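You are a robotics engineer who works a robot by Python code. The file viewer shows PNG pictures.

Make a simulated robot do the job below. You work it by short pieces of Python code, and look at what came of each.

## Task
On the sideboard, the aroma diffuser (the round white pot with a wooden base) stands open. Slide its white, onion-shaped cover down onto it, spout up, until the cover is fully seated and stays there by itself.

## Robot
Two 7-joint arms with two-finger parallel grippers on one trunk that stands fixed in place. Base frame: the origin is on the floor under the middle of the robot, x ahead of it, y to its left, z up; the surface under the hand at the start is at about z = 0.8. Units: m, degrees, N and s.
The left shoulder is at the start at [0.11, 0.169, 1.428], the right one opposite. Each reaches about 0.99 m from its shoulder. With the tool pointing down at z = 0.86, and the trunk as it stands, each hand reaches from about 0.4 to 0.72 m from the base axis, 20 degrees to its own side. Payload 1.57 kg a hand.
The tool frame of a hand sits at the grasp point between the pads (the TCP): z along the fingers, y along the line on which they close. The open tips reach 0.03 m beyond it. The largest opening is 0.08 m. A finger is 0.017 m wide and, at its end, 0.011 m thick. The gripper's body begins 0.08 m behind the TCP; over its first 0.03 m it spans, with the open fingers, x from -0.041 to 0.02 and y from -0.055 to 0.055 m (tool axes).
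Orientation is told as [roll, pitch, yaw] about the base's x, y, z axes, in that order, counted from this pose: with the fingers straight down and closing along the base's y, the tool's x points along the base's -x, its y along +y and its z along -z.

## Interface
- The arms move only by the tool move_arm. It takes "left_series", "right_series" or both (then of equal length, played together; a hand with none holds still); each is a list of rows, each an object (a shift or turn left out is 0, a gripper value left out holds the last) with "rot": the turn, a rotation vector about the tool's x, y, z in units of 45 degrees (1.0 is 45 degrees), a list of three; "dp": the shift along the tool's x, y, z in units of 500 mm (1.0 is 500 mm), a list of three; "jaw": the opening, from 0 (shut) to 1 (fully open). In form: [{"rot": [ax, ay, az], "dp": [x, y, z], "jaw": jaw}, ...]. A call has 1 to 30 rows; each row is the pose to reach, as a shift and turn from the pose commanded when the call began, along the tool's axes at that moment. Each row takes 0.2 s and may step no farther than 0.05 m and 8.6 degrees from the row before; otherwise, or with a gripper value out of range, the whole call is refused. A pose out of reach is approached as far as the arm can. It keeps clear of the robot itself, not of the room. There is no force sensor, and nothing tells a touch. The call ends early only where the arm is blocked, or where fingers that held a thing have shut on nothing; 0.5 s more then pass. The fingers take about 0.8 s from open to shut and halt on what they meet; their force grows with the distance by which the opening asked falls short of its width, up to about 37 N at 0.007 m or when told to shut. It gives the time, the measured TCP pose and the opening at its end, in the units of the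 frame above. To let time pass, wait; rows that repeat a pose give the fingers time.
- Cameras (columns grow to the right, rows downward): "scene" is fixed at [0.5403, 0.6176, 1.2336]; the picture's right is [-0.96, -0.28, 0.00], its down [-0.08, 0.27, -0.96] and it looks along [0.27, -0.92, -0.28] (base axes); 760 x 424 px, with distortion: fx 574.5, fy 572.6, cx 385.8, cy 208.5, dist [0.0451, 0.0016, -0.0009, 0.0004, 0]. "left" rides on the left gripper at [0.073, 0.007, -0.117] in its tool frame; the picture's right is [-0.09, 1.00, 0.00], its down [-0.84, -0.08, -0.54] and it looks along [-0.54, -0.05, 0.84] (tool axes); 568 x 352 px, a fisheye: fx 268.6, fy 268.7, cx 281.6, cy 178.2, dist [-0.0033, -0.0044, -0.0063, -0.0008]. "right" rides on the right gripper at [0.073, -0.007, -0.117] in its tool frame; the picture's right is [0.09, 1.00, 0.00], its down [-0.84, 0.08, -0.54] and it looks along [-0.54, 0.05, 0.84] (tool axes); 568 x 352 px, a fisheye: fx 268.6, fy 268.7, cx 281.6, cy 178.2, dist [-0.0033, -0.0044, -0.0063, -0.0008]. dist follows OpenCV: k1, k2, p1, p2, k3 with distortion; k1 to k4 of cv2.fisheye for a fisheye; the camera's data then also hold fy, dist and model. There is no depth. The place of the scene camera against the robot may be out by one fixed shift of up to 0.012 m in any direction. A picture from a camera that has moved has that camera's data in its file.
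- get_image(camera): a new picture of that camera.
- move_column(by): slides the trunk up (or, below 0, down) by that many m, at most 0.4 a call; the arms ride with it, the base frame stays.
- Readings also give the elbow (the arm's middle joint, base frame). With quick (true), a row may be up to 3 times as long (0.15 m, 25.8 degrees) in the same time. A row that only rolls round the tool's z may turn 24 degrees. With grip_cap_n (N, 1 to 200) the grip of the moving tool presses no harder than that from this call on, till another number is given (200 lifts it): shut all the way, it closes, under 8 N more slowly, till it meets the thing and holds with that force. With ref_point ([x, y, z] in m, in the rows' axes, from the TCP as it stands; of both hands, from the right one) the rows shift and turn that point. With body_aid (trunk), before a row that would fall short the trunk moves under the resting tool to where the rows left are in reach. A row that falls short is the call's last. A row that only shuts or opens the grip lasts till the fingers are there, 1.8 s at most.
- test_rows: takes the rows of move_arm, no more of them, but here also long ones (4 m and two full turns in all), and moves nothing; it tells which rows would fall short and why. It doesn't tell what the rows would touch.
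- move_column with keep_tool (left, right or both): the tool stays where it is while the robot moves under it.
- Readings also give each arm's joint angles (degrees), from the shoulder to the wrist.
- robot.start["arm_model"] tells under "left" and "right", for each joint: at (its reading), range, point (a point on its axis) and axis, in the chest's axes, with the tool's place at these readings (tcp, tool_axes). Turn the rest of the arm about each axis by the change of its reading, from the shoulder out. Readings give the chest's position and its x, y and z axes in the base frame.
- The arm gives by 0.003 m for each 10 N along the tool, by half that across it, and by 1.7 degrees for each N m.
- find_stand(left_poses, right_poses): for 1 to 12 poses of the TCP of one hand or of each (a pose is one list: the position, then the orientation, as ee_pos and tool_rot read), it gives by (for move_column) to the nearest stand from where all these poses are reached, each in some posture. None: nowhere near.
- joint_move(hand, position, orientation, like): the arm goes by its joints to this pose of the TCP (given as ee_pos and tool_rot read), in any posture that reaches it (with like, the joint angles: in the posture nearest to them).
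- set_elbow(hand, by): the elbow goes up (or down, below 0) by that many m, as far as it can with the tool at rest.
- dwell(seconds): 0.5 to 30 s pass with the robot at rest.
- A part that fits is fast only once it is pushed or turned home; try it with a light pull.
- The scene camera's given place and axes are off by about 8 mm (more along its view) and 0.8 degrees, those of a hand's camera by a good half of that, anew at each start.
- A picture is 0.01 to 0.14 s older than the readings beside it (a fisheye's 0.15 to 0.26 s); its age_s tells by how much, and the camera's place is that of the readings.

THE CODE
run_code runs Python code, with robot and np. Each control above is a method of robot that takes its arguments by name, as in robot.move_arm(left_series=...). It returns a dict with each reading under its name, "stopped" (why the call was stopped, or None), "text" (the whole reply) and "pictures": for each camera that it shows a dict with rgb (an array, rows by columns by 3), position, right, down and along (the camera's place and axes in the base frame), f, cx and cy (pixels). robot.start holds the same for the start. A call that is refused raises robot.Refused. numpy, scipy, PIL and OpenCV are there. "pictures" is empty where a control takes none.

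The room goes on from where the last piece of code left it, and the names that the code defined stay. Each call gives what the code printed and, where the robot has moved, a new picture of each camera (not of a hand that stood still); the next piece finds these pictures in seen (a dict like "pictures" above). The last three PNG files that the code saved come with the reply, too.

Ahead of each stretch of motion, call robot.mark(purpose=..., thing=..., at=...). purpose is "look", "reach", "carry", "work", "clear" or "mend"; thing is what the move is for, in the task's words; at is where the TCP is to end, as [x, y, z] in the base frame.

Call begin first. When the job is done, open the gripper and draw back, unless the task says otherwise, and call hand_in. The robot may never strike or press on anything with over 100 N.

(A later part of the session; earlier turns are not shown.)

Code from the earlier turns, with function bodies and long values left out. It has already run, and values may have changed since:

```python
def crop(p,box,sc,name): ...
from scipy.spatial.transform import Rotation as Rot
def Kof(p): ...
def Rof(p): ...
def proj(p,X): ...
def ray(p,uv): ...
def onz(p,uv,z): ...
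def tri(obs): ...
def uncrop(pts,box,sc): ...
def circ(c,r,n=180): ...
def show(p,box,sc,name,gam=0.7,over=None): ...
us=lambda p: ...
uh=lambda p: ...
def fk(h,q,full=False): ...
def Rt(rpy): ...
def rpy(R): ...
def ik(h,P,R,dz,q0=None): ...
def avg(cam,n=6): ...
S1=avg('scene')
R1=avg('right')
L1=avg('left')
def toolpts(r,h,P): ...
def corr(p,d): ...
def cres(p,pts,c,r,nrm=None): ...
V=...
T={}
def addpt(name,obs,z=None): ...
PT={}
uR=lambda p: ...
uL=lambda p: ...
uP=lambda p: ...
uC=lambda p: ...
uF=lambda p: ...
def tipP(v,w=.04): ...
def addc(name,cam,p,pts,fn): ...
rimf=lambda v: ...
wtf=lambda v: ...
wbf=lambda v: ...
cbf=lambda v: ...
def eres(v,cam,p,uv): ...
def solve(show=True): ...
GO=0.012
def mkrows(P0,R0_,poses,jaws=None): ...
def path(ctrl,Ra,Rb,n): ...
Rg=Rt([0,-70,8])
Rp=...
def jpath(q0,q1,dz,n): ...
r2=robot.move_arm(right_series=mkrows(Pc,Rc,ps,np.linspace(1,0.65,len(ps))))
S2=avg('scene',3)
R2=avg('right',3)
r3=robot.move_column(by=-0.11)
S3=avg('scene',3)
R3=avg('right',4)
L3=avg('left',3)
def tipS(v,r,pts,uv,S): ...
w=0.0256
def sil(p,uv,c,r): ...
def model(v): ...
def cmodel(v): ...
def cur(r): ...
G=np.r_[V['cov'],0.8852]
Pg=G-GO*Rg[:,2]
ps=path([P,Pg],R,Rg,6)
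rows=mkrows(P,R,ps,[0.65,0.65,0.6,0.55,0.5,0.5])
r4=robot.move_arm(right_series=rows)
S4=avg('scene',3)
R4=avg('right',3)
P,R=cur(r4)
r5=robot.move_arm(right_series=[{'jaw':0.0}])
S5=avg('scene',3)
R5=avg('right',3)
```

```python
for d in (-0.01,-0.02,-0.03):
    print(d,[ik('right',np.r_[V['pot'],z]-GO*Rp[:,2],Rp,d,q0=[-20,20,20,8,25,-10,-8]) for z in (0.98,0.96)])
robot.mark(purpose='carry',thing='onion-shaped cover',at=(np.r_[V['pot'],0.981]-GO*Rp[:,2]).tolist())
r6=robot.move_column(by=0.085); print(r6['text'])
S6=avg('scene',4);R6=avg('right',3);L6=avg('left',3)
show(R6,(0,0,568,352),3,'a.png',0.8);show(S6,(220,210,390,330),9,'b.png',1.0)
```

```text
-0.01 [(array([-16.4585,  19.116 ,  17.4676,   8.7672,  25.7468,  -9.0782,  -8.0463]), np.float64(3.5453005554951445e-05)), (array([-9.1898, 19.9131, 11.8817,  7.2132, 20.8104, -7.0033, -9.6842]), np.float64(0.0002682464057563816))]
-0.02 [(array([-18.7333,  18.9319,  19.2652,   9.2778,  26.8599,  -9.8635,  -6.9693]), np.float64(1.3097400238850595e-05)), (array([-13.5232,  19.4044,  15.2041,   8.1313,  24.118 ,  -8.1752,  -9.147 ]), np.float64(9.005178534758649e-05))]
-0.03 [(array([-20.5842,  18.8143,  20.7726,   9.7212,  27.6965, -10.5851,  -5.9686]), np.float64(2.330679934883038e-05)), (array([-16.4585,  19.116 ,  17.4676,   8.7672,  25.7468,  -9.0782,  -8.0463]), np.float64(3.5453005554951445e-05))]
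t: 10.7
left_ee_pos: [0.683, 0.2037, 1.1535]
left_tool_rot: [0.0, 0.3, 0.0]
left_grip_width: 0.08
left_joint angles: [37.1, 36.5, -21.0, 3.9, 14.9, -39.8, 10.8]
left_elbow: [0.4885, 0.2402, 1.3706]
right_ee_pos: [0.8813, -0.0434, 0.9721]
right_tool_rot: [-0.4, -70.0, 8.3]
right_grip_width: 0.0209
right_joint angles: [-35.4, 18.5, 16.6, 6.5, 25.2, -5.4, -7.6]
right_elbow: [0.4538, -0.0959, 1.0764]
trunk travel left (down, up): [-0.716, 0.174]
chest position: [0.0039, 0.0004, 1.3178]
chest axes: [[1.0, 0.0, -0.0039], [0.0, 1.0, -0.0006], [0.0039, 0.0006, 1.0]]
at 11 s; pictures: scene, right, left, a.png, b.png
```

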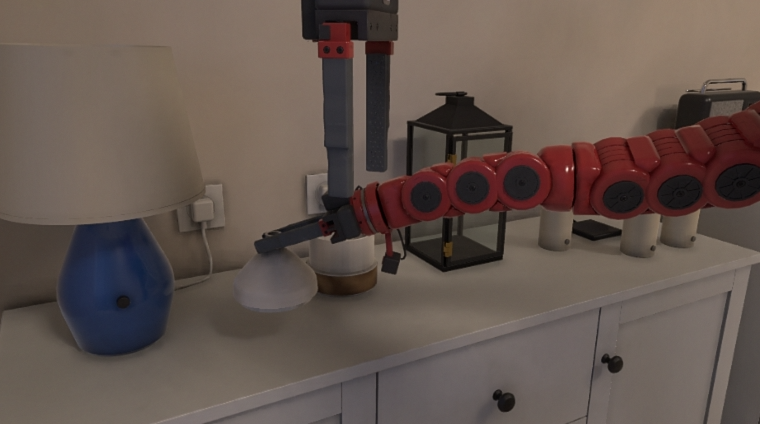

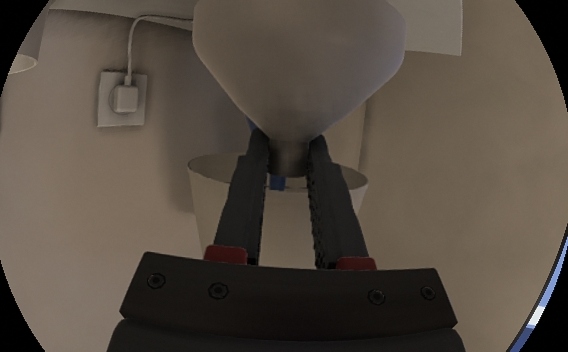

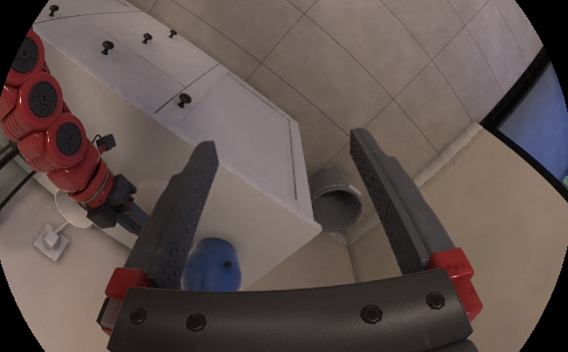

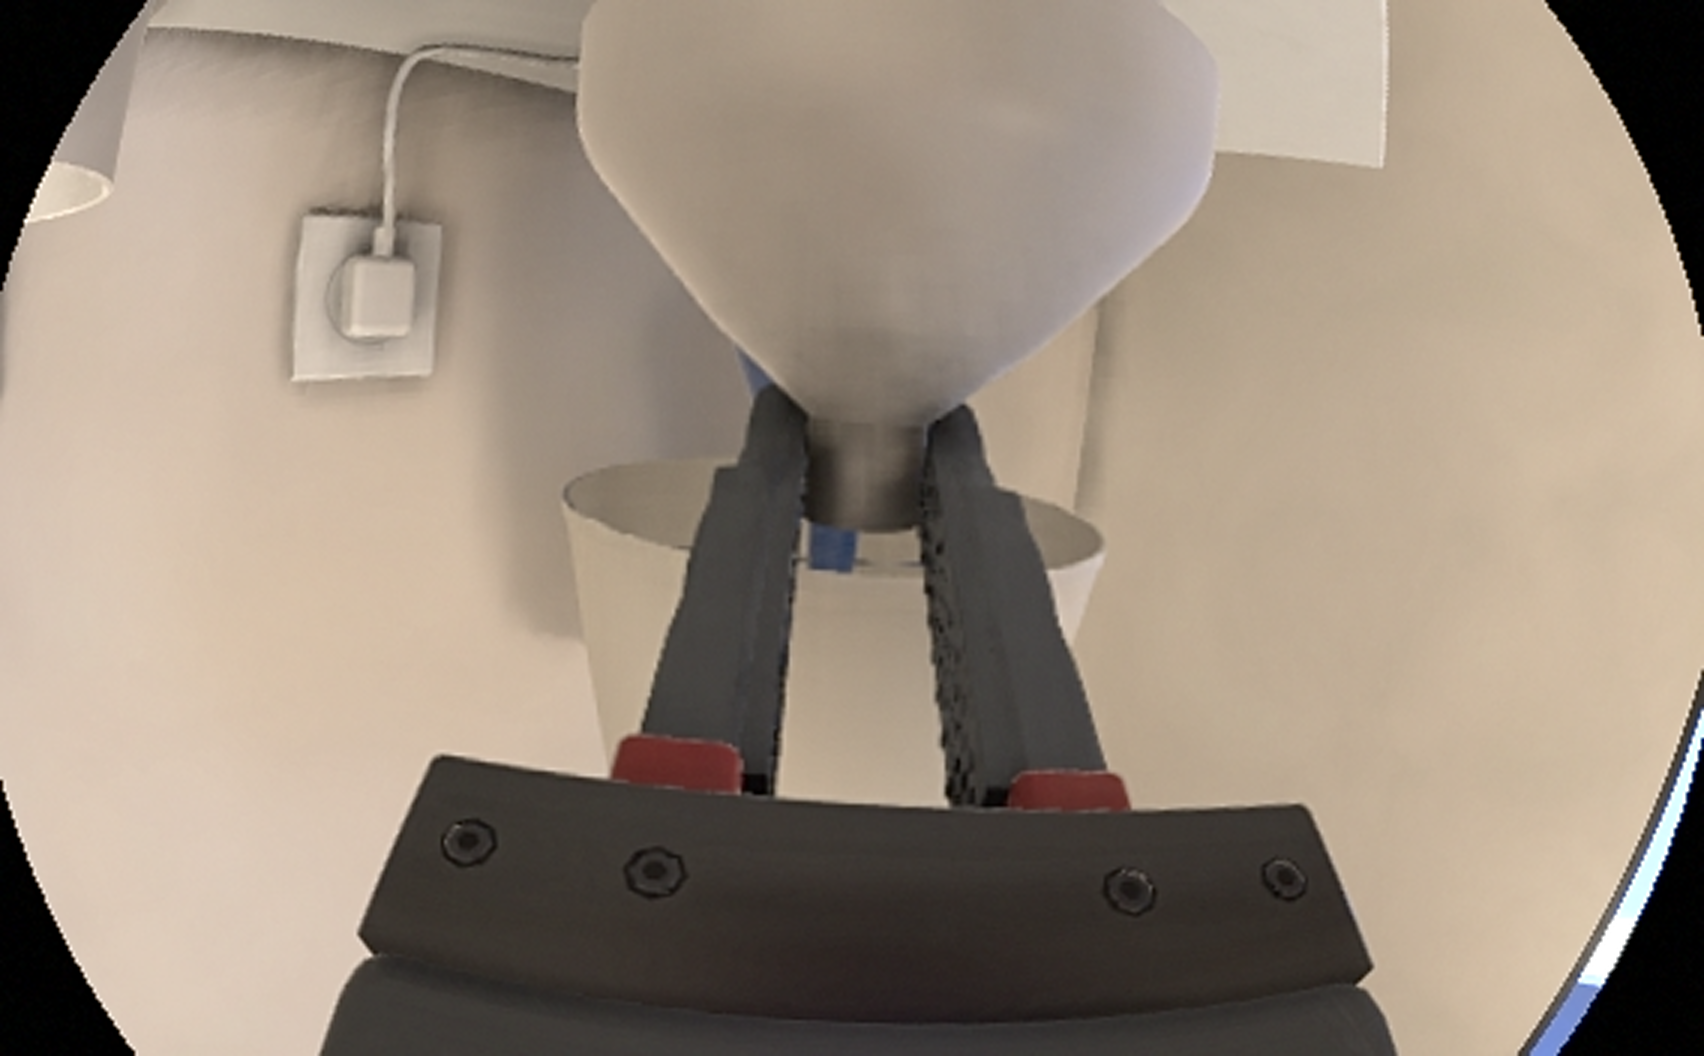

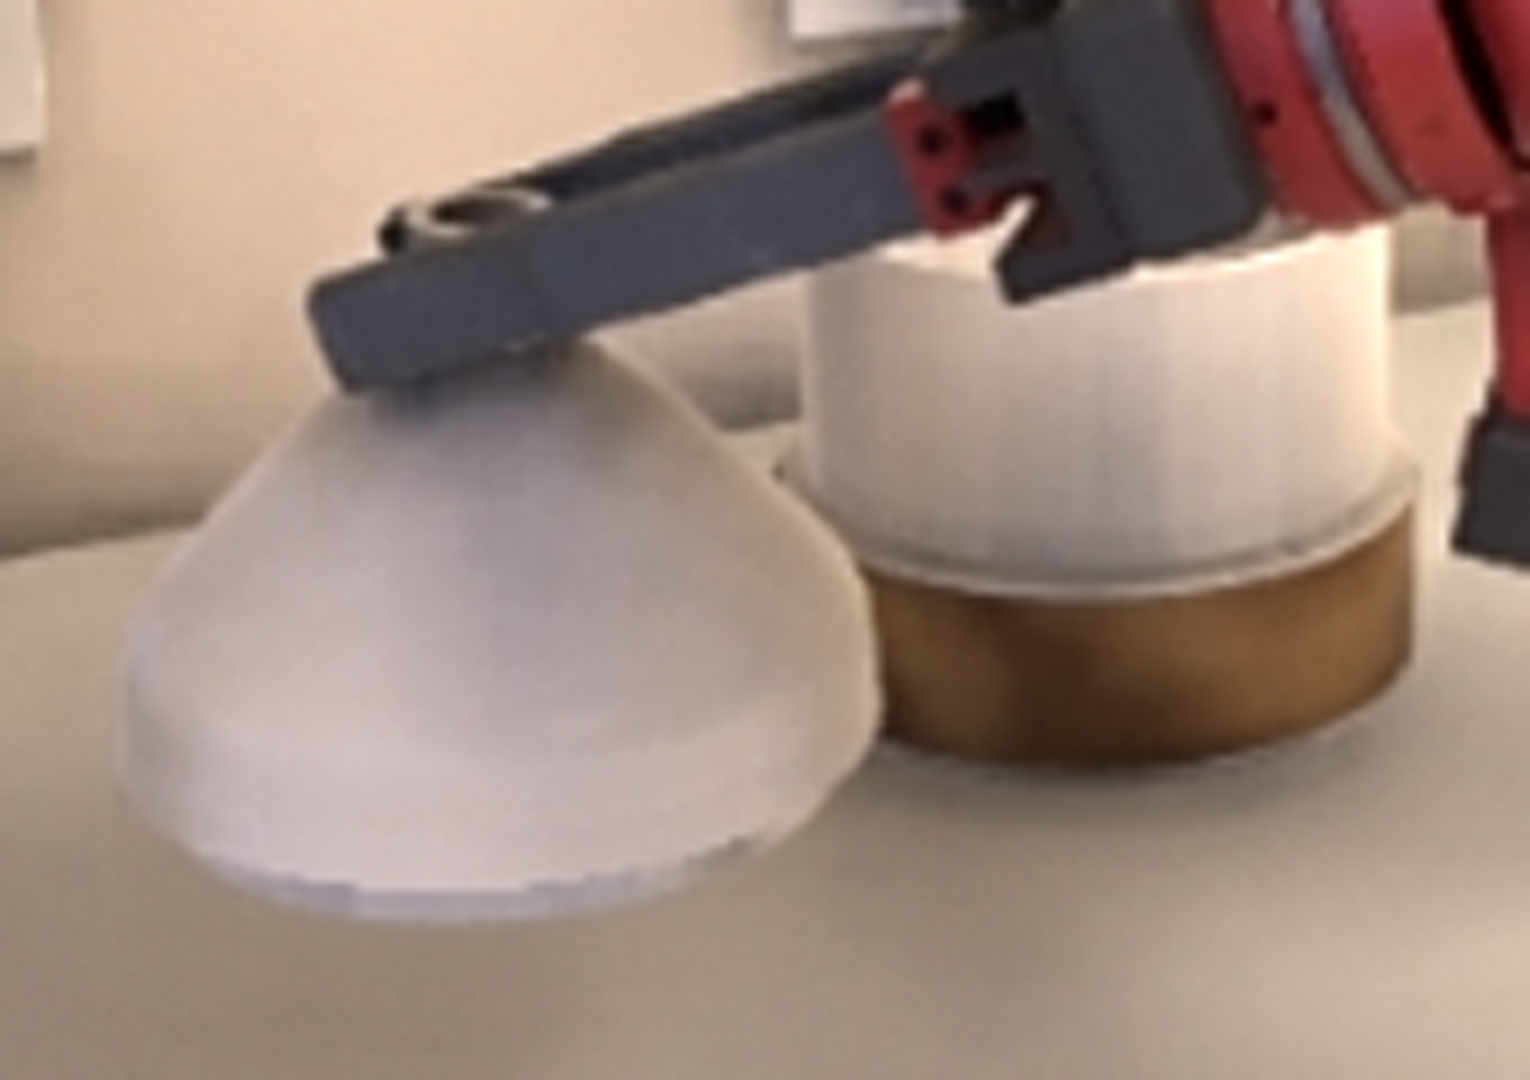

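```python
P5,R5t=cur(r5)
Bt=Rg.T@(np.r_[V['cov']-[0.0003,0],V['zt']]-P5); print(Bt); Bt[1]=-0.0005
P,R=cur(r6)
Ph=np.r_[V['pot'],V['rim'][0]+0.010]-Rp@Bt; print(Ph)
ps=path([P,P+[0,-0.05,0.05],Ph+[0,0.04,0.035],Ph],Rg,Rp,14)
for a,b in ps: print(a+b@Bt)
rows=mkrows(P,Rg,ps); t=robot.test_rows(right_series=rows)['text']; print(t)
if 'every row' in t:
    r7=robot.move_arm(right_series=rows); print(r7['text'])
    S7=avg('scene',5);R7=avg('right',5);L7=avg('left',5)
    show(R7,(0,0,568,352),3,'a.png',0.8);show(S7,(290,160,400,300),9,'b.png',1.0);show(L7,(20,150,150,270),9,'c.png',1.0)
```

```text
[ 0.0798 -0.0019  0.0397]
[ 0.873  -0.2854  1.0028]
[ 0.8913 -0.0476  0.8882]
[ 0.8912 -0.0569  0.8951]
[ 0.8909 -0.0709  0.9033]
[ 0.8903 -0.0898  0.9118]
[ 0.8894 -0.1132  0.9198]
[ 0.8884 -0.1401  0.9263]
[ 0.8872 -0.1686  0.9308]
[ 0.886  -0.1969  0.9329]
[ 0.8849 -0.2229  0.9327]
[ 0.884  -0.2452  0.9303]
[ 0.8834 -0.2626  0.9264]
[ 0.8831 -0.2751  0.9218]
[ 0.8829 -0.283   0.9174]
[ 0.8829 -0.2872  0.9142]
every row is in reach
t: 14.4
left_ee_pos: [0.6832, 0.204, 1.1531]
left_tool_rot: [-0.1, 0.2, 0.0]
left_grip_width: 0.08
left_joint angles: [37.1, 36.5, -21.0, 3.9, 14.9, -39.8, 10.9]
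left_elbow: [0.4885, 0.2402, 1.3706]
right_ee_pos: [0.872, -0.2856, 1.0055]
right_tool_rot: [-0.2, -69.7, -7.8]
right_grip_width: 0.0209
right_joint angles: [-22.5, 17.0, 21.7, 9.2, 32.5, -8.6, -7.1]
right_elbow: [0.4475, -0.2155, 1.0843]
right joints allow a turn about the tool's z of: [340.0, -170.0]
trunk travel left (down, up): [-0.716, 0.174]
chest position: [0.0048, 0.0003, 1.318]
chest axes: [[1.0, 0.0, -0.0036], [0.0, 1.0, -0.0001], [0.0036, 0.0001, 1.0]]
at 14 s; pictures: scene, right, a.png, b.png, c.png
```

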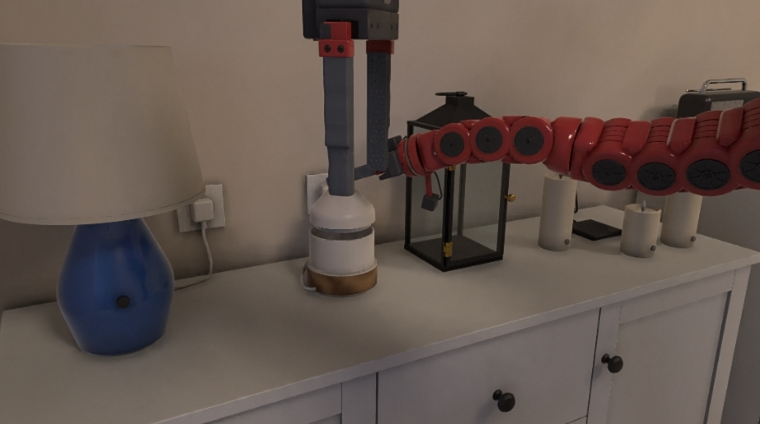

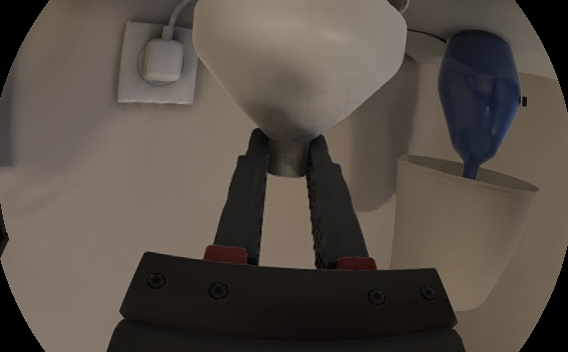

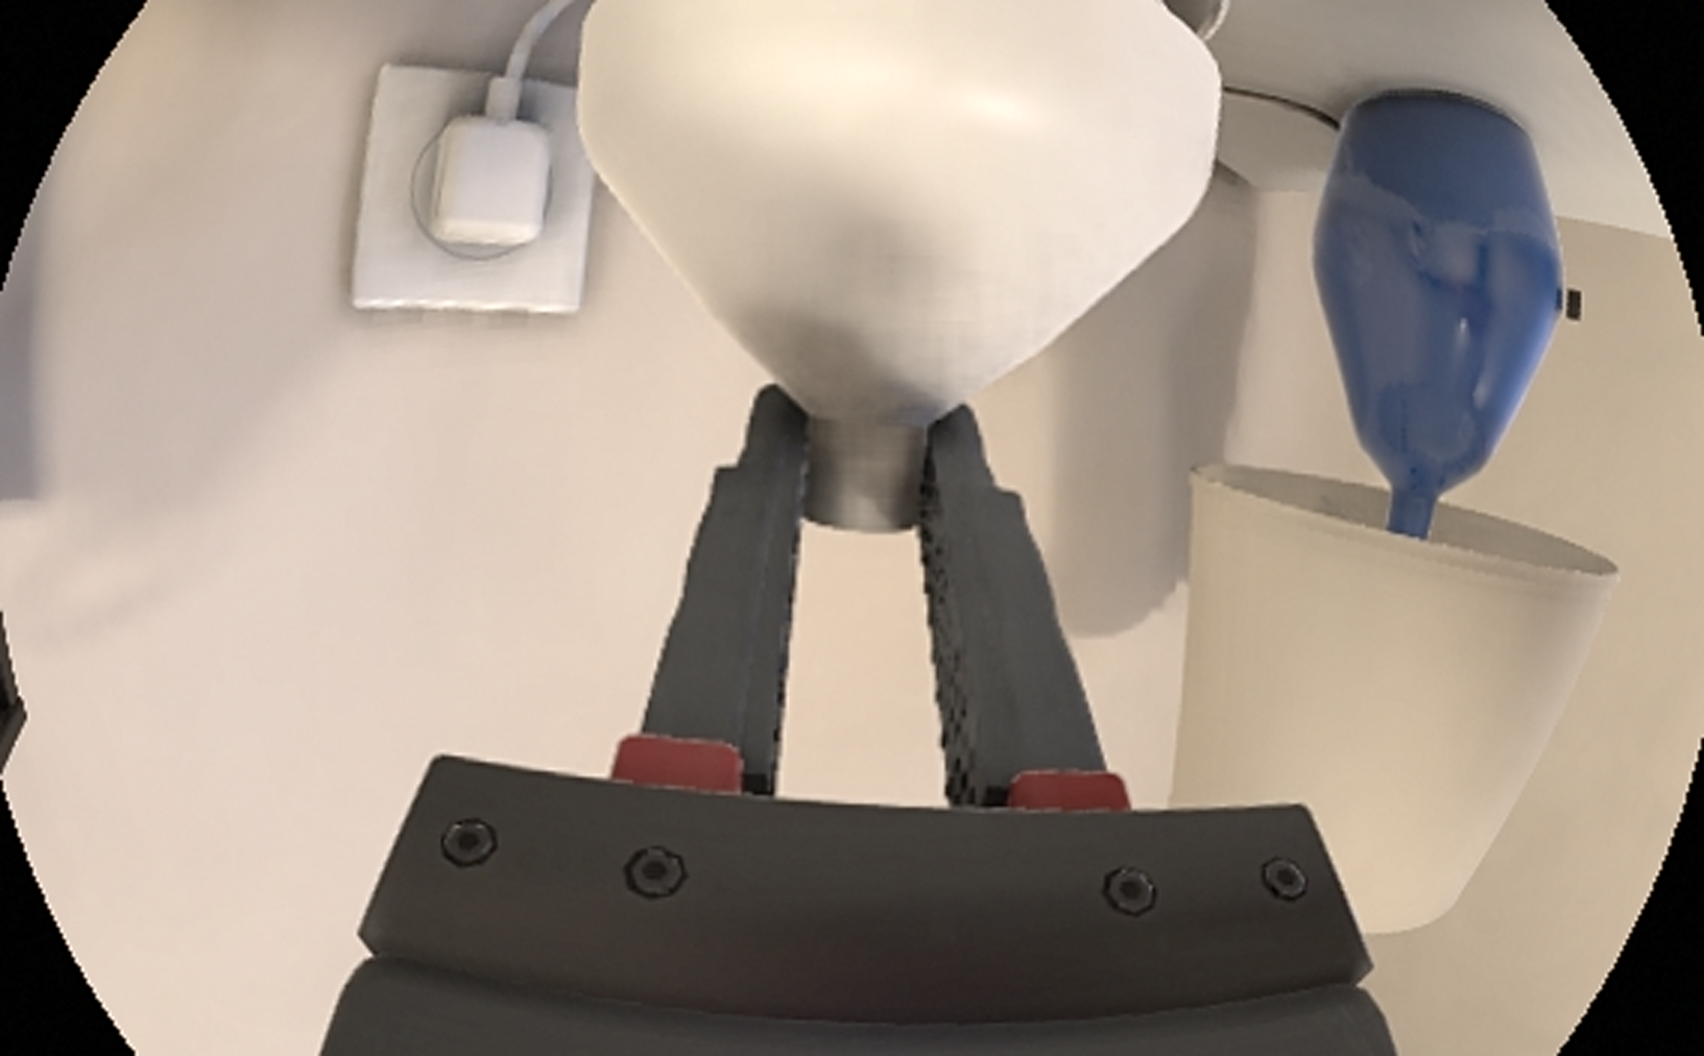

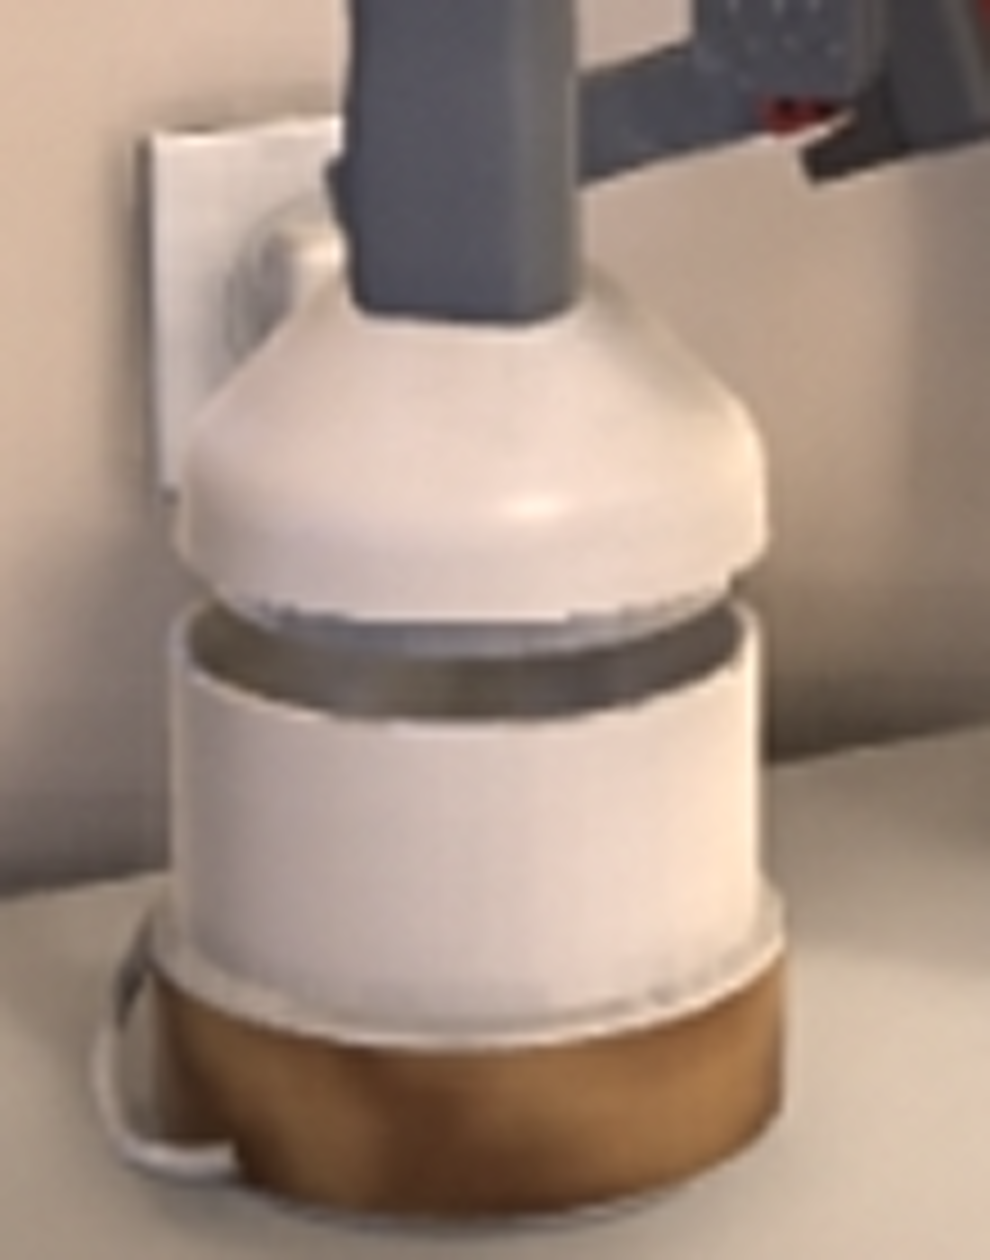

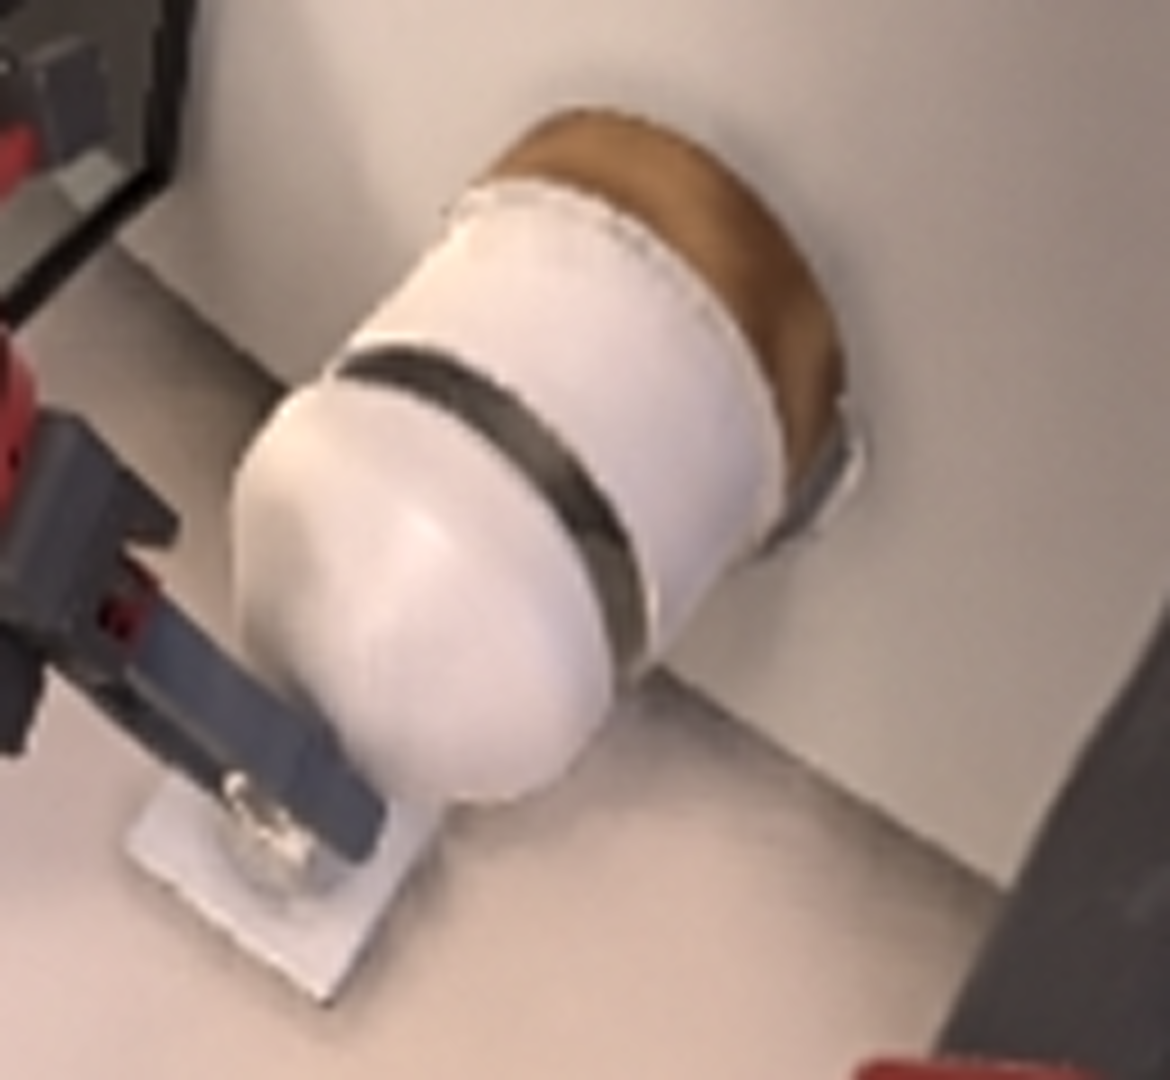

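```python
u7=lambda p:uncrop(p,(290,160),9); uL7=lambda p:uncrop(p,(20,150),9)
for n,u in (('s1',(352,306)),('s2',(580,312))): print(n,proj(corr(R7,V['right']),V[n])[0]-uh(u))
PT['s1']+=[('right',R7,uh((352,305))),('left',L7,uL7((122,848)))]
PT['s2']+=[('right',R7,uh((579,311))),('left',L7,uL7((325,1002)))]
addpt('s4',[('scene',S1,us((861,525))),('left',L1,uL((420,1023))),('right',R7,uh((384,65)))])
PT['t1']+=[('right',R6,uh((292,380)))];PT['t3']+=[('right',R6,uh((441,225)))];PT['cn']+=[('right',R6,uh((1383,168)))]
addc('rimR6','right',R6,uh([(35,221),(80,210),(105,196),(110,186),(90,171),(55,164)]),rimf)
V['h']=np.r_[V['pot'],0.924]
hf=lambda v:(v['h'],v['cbot'][1])
addc('hS','scene',S7,u7([(174,535),(200,577),(270,603),(360,618),(470,622),(570,616),(660,600),(735,570),(770,530)]),hf)
addc('hL','left',L7,uL7([(345,381),(400,390),(480,438),(550,510),(595,590),(612,670)]),hf)
addc('hR','right',R7,uh([(592,6),(582,30),(1170,11),(1200,39),(1219,75)]),hf)
addc('cbR3','right',R3,uh([(666,5),(659,25),(1105,9),(1130,35),(1143,62)]),cbf)
addc('cbR4','right',R4,uncrop([(170,8),(150,55),(1320,25),(1380,78),(1416,150)],(170,0),6),cbf)
addc('rimS7','scene',S7,u7([(176,640),(200,680),(280,712),(380,727),(480,730),(590,722),(680,698),(740,665),(757,630)]),rimf)
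addc('rimL7','left',L7,uL7([(345,352),(400,339),(470,368),(560,445),(625,535),(651,620)]),rimf)
solve()
P,R=cur(r7); print('by readings',P+R@Bt,'fit',V['h'],'pot',V['pot'])
```

```text
s1 [-1.6733 -0.0513]
s2 [-2.1178  0.8141]
scene [-0.0031  0.0036 -0.0153 -0.003   0.0027 -0.0105] +- [0.0006 0.0007 0.0013 0.0008 0.0009 0.0015]
right [-0.0025  0.0026 -0.0026 -0.0072 -0.0113 -0.0049] +- [0.0004 0.0005 0.0004 0.0017 0.0017 0.0013]
left [-0.0005  0.0016  0.0065 -0.0009  0.0059  0.003 ] +- [0.0003 0.0005 0.0009 0.0018 0.0013 0.0011]
pot [ 0.883  -0.2872] +- [0.0005 0.0005]
rim [0.9039 0.0573] +- [0.0004 0.0002]
wtop [0.8409 0.0643] +- [0.0005 0.0005]
wbot [0.8054 0.0631] +- [0.0009 0.0008]
cov [ 0.8922 -0.0433] +- [0.0005 0.0002]
ctop [0.8941] +- [0.0005]
cbot [0.808  0.0585] +- [0.0005 0.0002]
plug [0.0526] +- [0.0017]
zt [0.7999] +- [0.0012]
edge [0.7854 0.5682] +- [0.0039 0.002 ]
fw [0.0082 0.0297] +- [0.0002 0.0004]
sp [0.0111 0.8741] +- [0.0002 0.0005]
h [ 0.8817 -0.288   0.9248] +- [0.0006 0.0003 0.0005]
{'prior': 0.57, 'l1': 0.65, 'l2': 0.21, 'l3': 0.2, 'lk': 0.12, 'lh': 0.17, 'lb': 0.45, 'k1': 0.25, 'k2': 0.24, 's1': 0.38, 's2': 0.45, 's3': 0.22, 'tipR': 0.65, 'tipL': 0.55, 'tipS': 0.6, 'rimS': 0.29, 'rimR': 0.33, 'rimL': 0.36, 'wtS': 0.16, 'wtR': 0.41, 'wtL': 0.35, 'wbS': 0.13, 'wbR': 0.4, 'wbL': 0.39, 'cbS': 0.21, 'cbL': 1.21, 'plS': 0.12, 'ctS': 0.43, 'edge': 0.26, 't1': 0.39, 't2': 0.5, 't3': 0.38, 'cn': 0.4, 'tS2': 0.28, 'tS3': 0.42, 'tS3L': 0.77, 'tipR3': 1.63, 'spsil': 0.24, 'sptop': 0.27, 'spbot': 0.0, 'rimR3': 0.53, 'rimR2': 0.49, 'rimL3': 0.55, 'wtR3': 0.08, 'potsil': 0.66, 's4': 0.35, 'rimR6': 1.02, 'hS': 0.41, 'hL': 1.22, 'hR': 0.25, 'cbR3': 0.66, 'cbR4': 0.75, 'rimS7': 0.2, 'rimL7': 0.3}
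by readings [ 0.8814 -0.2875  0.9169] fit [ 0.8817 -0.288   0.9248] pot [ 0.883  -0.2872]
at 14 s; pictures: none, as the robot has not moved
```

```python
P,R=cur(r7)
robot.mark(purpose='carry',thing='onion-shaped cover',at=(P+[0.001,0.0005,-0.019]).tolist())
Rn=Rot.from_rotvec(Rp[:,1]*np.radians(-0.25)).as_matrix()@Rp
ps=[(P+np.array([0.0008*a,0.0005*a,-z]),Rn) for a,z in ((.5,.002),(1,.005),(1,.008),(1,.011),(1,.0135),(1,.016),(1,.018),(1,.019))]
r8=robot.move_arm(right_series=mkrows(P,Rp,ps)); print(r8['text'])
S8=avg('scene',5);R8=avg('right',4);L8=avg('left',5)
show(R8,(170,0,430,200),6,'a.png',0.9);show(S8,(290,160,400,300),9,'b.png',1.0);show(L8,(20,150,150,270),9,'c.png',1.0)
```

```text
t: 16.4
left_ee_pos: [0.6832, 0.204, 1.1532]
left_tool_rot: [-0.1, 0.2, 0.0]
left_grip_width: 0.08
left_joint angles: [37.1, 36.5, -21.0, 3.9, 14.9, -39.8, 10.9]
left_elbow: [0.4885, 0.2402, 1.3706]
right_ee_pos: [0.8731, -0.2851, 0.9849]
right_tool_rot: [0.1, -70.1, -8.1]
right_grip_width: 0.0209
right_joint angles: [-20.1, 17.0, 19.6, 8.5, 32.5, -7.2, -9.5]
right_elbow: [0.4477, -0.2159, 1.0764]
right joints allow a turn about the tool's z of: [340.0, -170.0]
trunk travel left (down, up): [-0.716, 0.174]
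chest position: [0.0048, 0.0004, 1.318]
chest axes: [[1.0, 0.0, -0.0036], [0.0, 1.0, -0.0001], [0.0036, 0.0001, 1.0]]
at 16 s; pictures: scene, right, a.png, b.png, c.png
```

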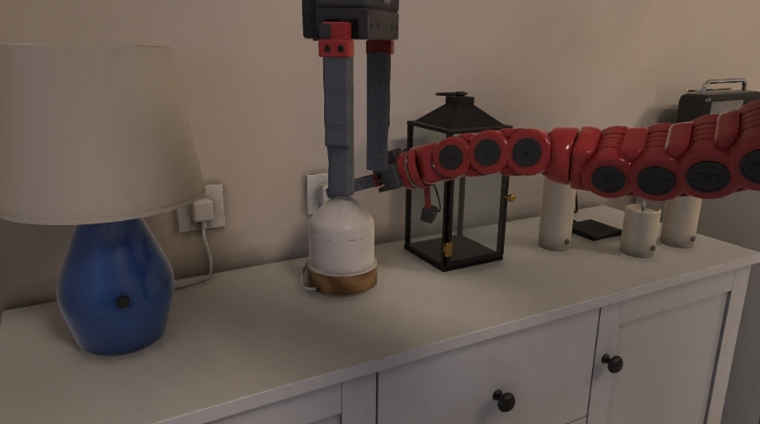

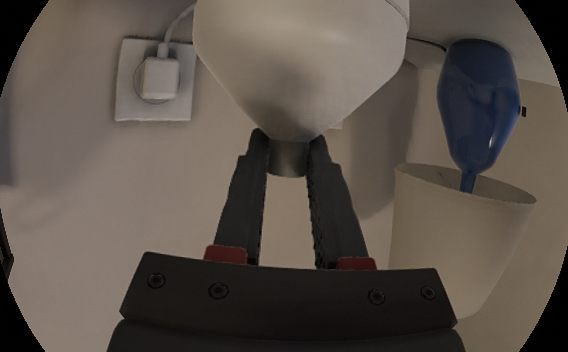

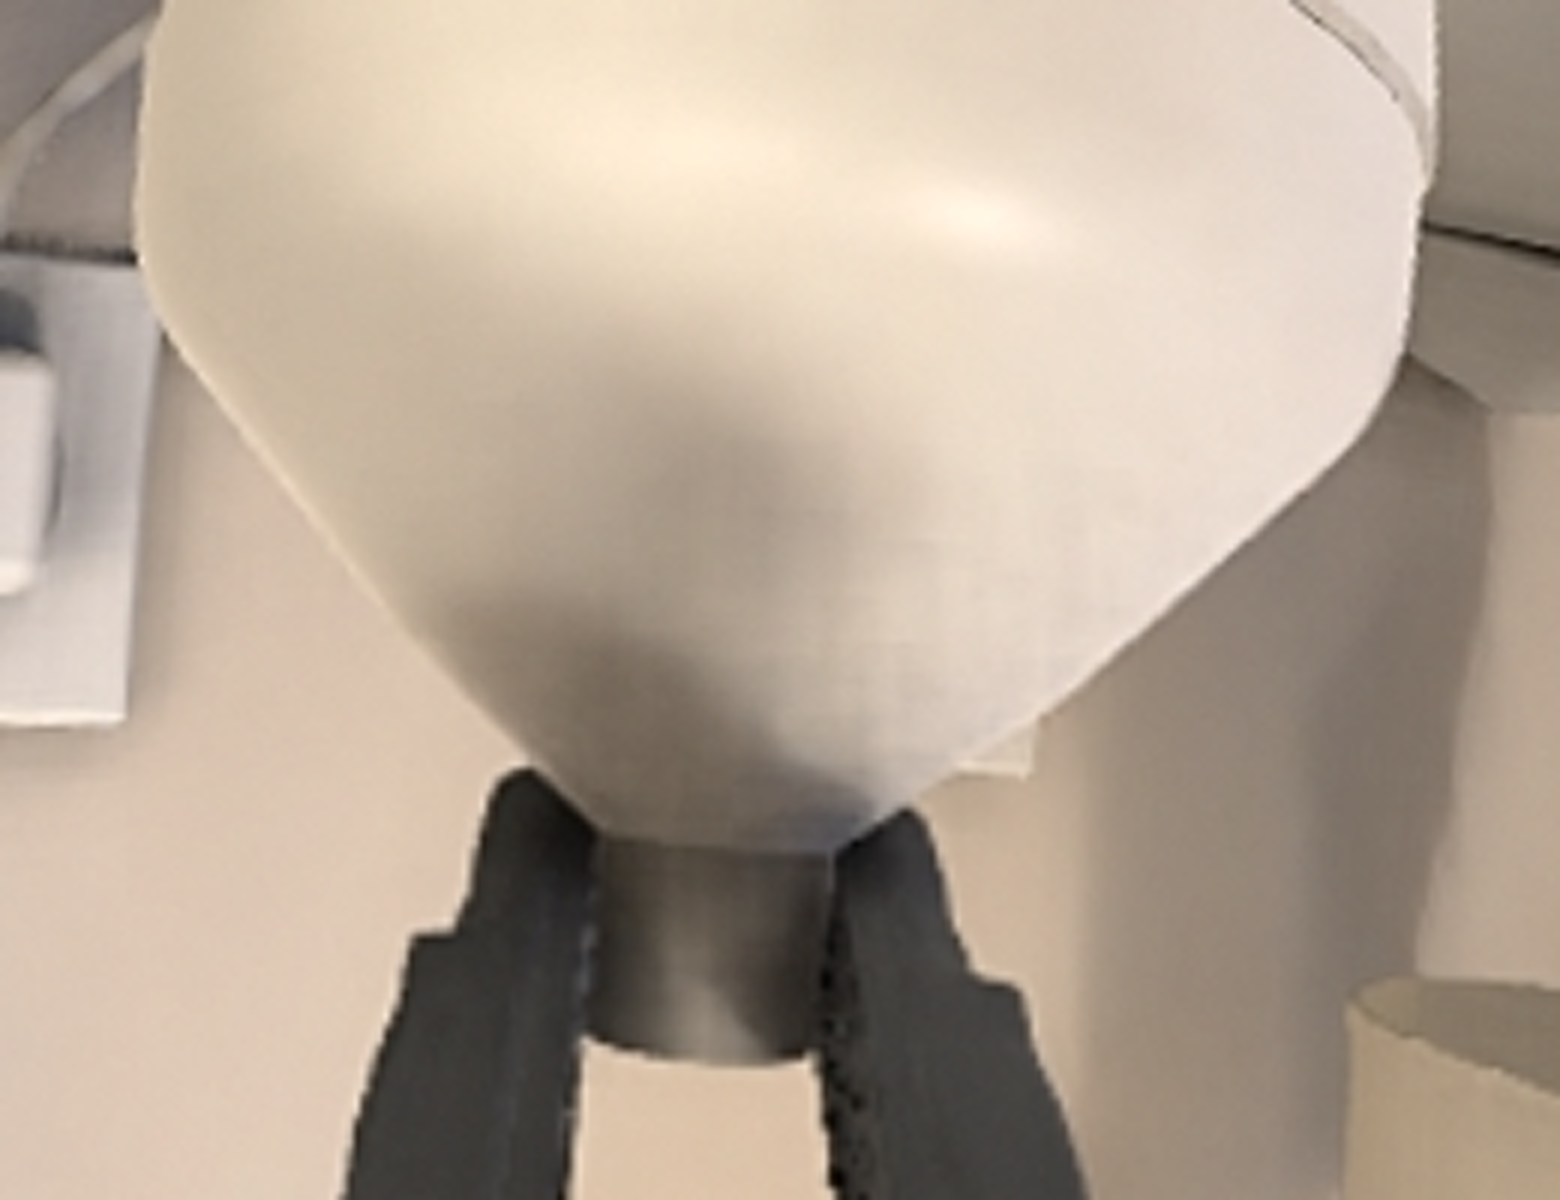

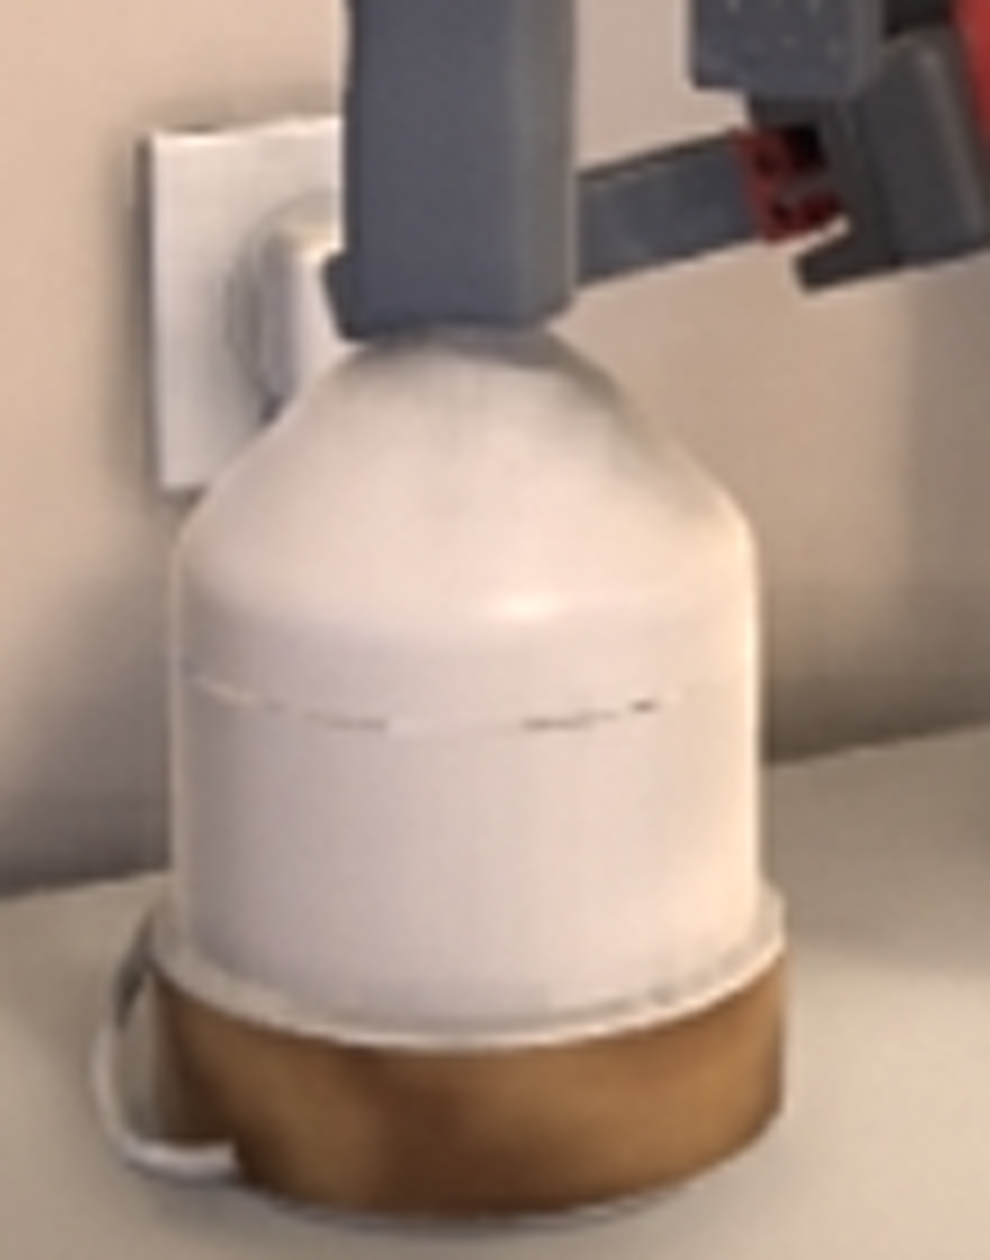

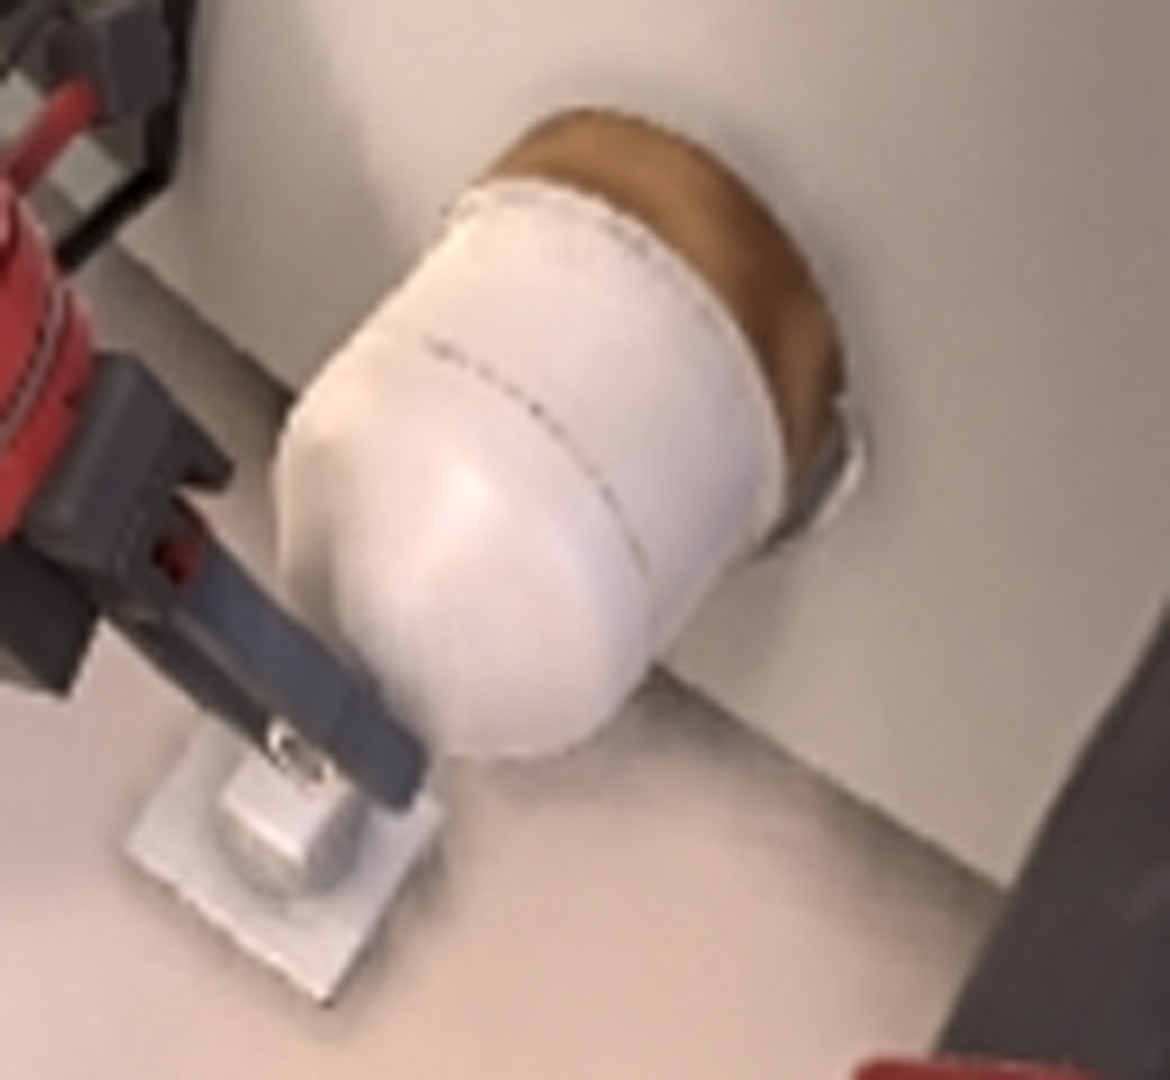

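```python
P,R=cur(r8)
robot.mark(purpose='work',thing='onion-shaped cover (press home on the diffuser)',at=(P+[0,0.0012,-0.002]).tolist())
ps=[(P+Rp[:,1]*0.0012*a+[0,0,-z],Rn) for a,z in ((1,.0005),(1,.0015),(1,.003),(1,.0042),(1,.005))]
r9=robot.move_arm(right_series=mkrows(P,Rn,ps)); print(r9['text'])
S9=avg('scene',5);R9=avg('right',4);L9=avg('left',5)
show(R9,(170,0,430,200),6,'a.png',0.9);show(S9,(290,160,400,300),9,'b.png',1.0);show(L9,(20,150,150,270),9,'c.png',1.0)
```

```text
t: 17.7
left_ee_pos: [0.6819, 0.2049, 1.154]
left_tool_rot: [-0.1, 0.2, 0.0]
left_grip_width: 0.08
left_joint angles: [36.9, 36.5, -20.9, 3.8, 14.9, -39.7, 10.7]
left_elbow: [0.4885, 0.2402, 1.3706]
right_ee_pos: [0.8724, -0.2835, 0.9862]
right_tool_rot: [0.2, -70.3, -8.3]
right_grip_width: 0.0209
right_joint angles: [-20.0, 17.1, 19.3, 8.3, 32.2, -7.0, -9.7]
right_elbow: [0.4488, -0.2137, 1.0773]
right joints allow a turn about the tool's z of: [340.0, -170.0]
trunk travel left (down, up): [-0.716, 0.174]
chest position: [0.0036, -0.0008, 1.3176]
chest axes: [[1.0, 0.0, -0.0021], [0.0, 1.0, -0.0006], [0.0021, 0.0006, 1.0]]
at 18 s; pictures: scene, a.png, b.png, c.png
```

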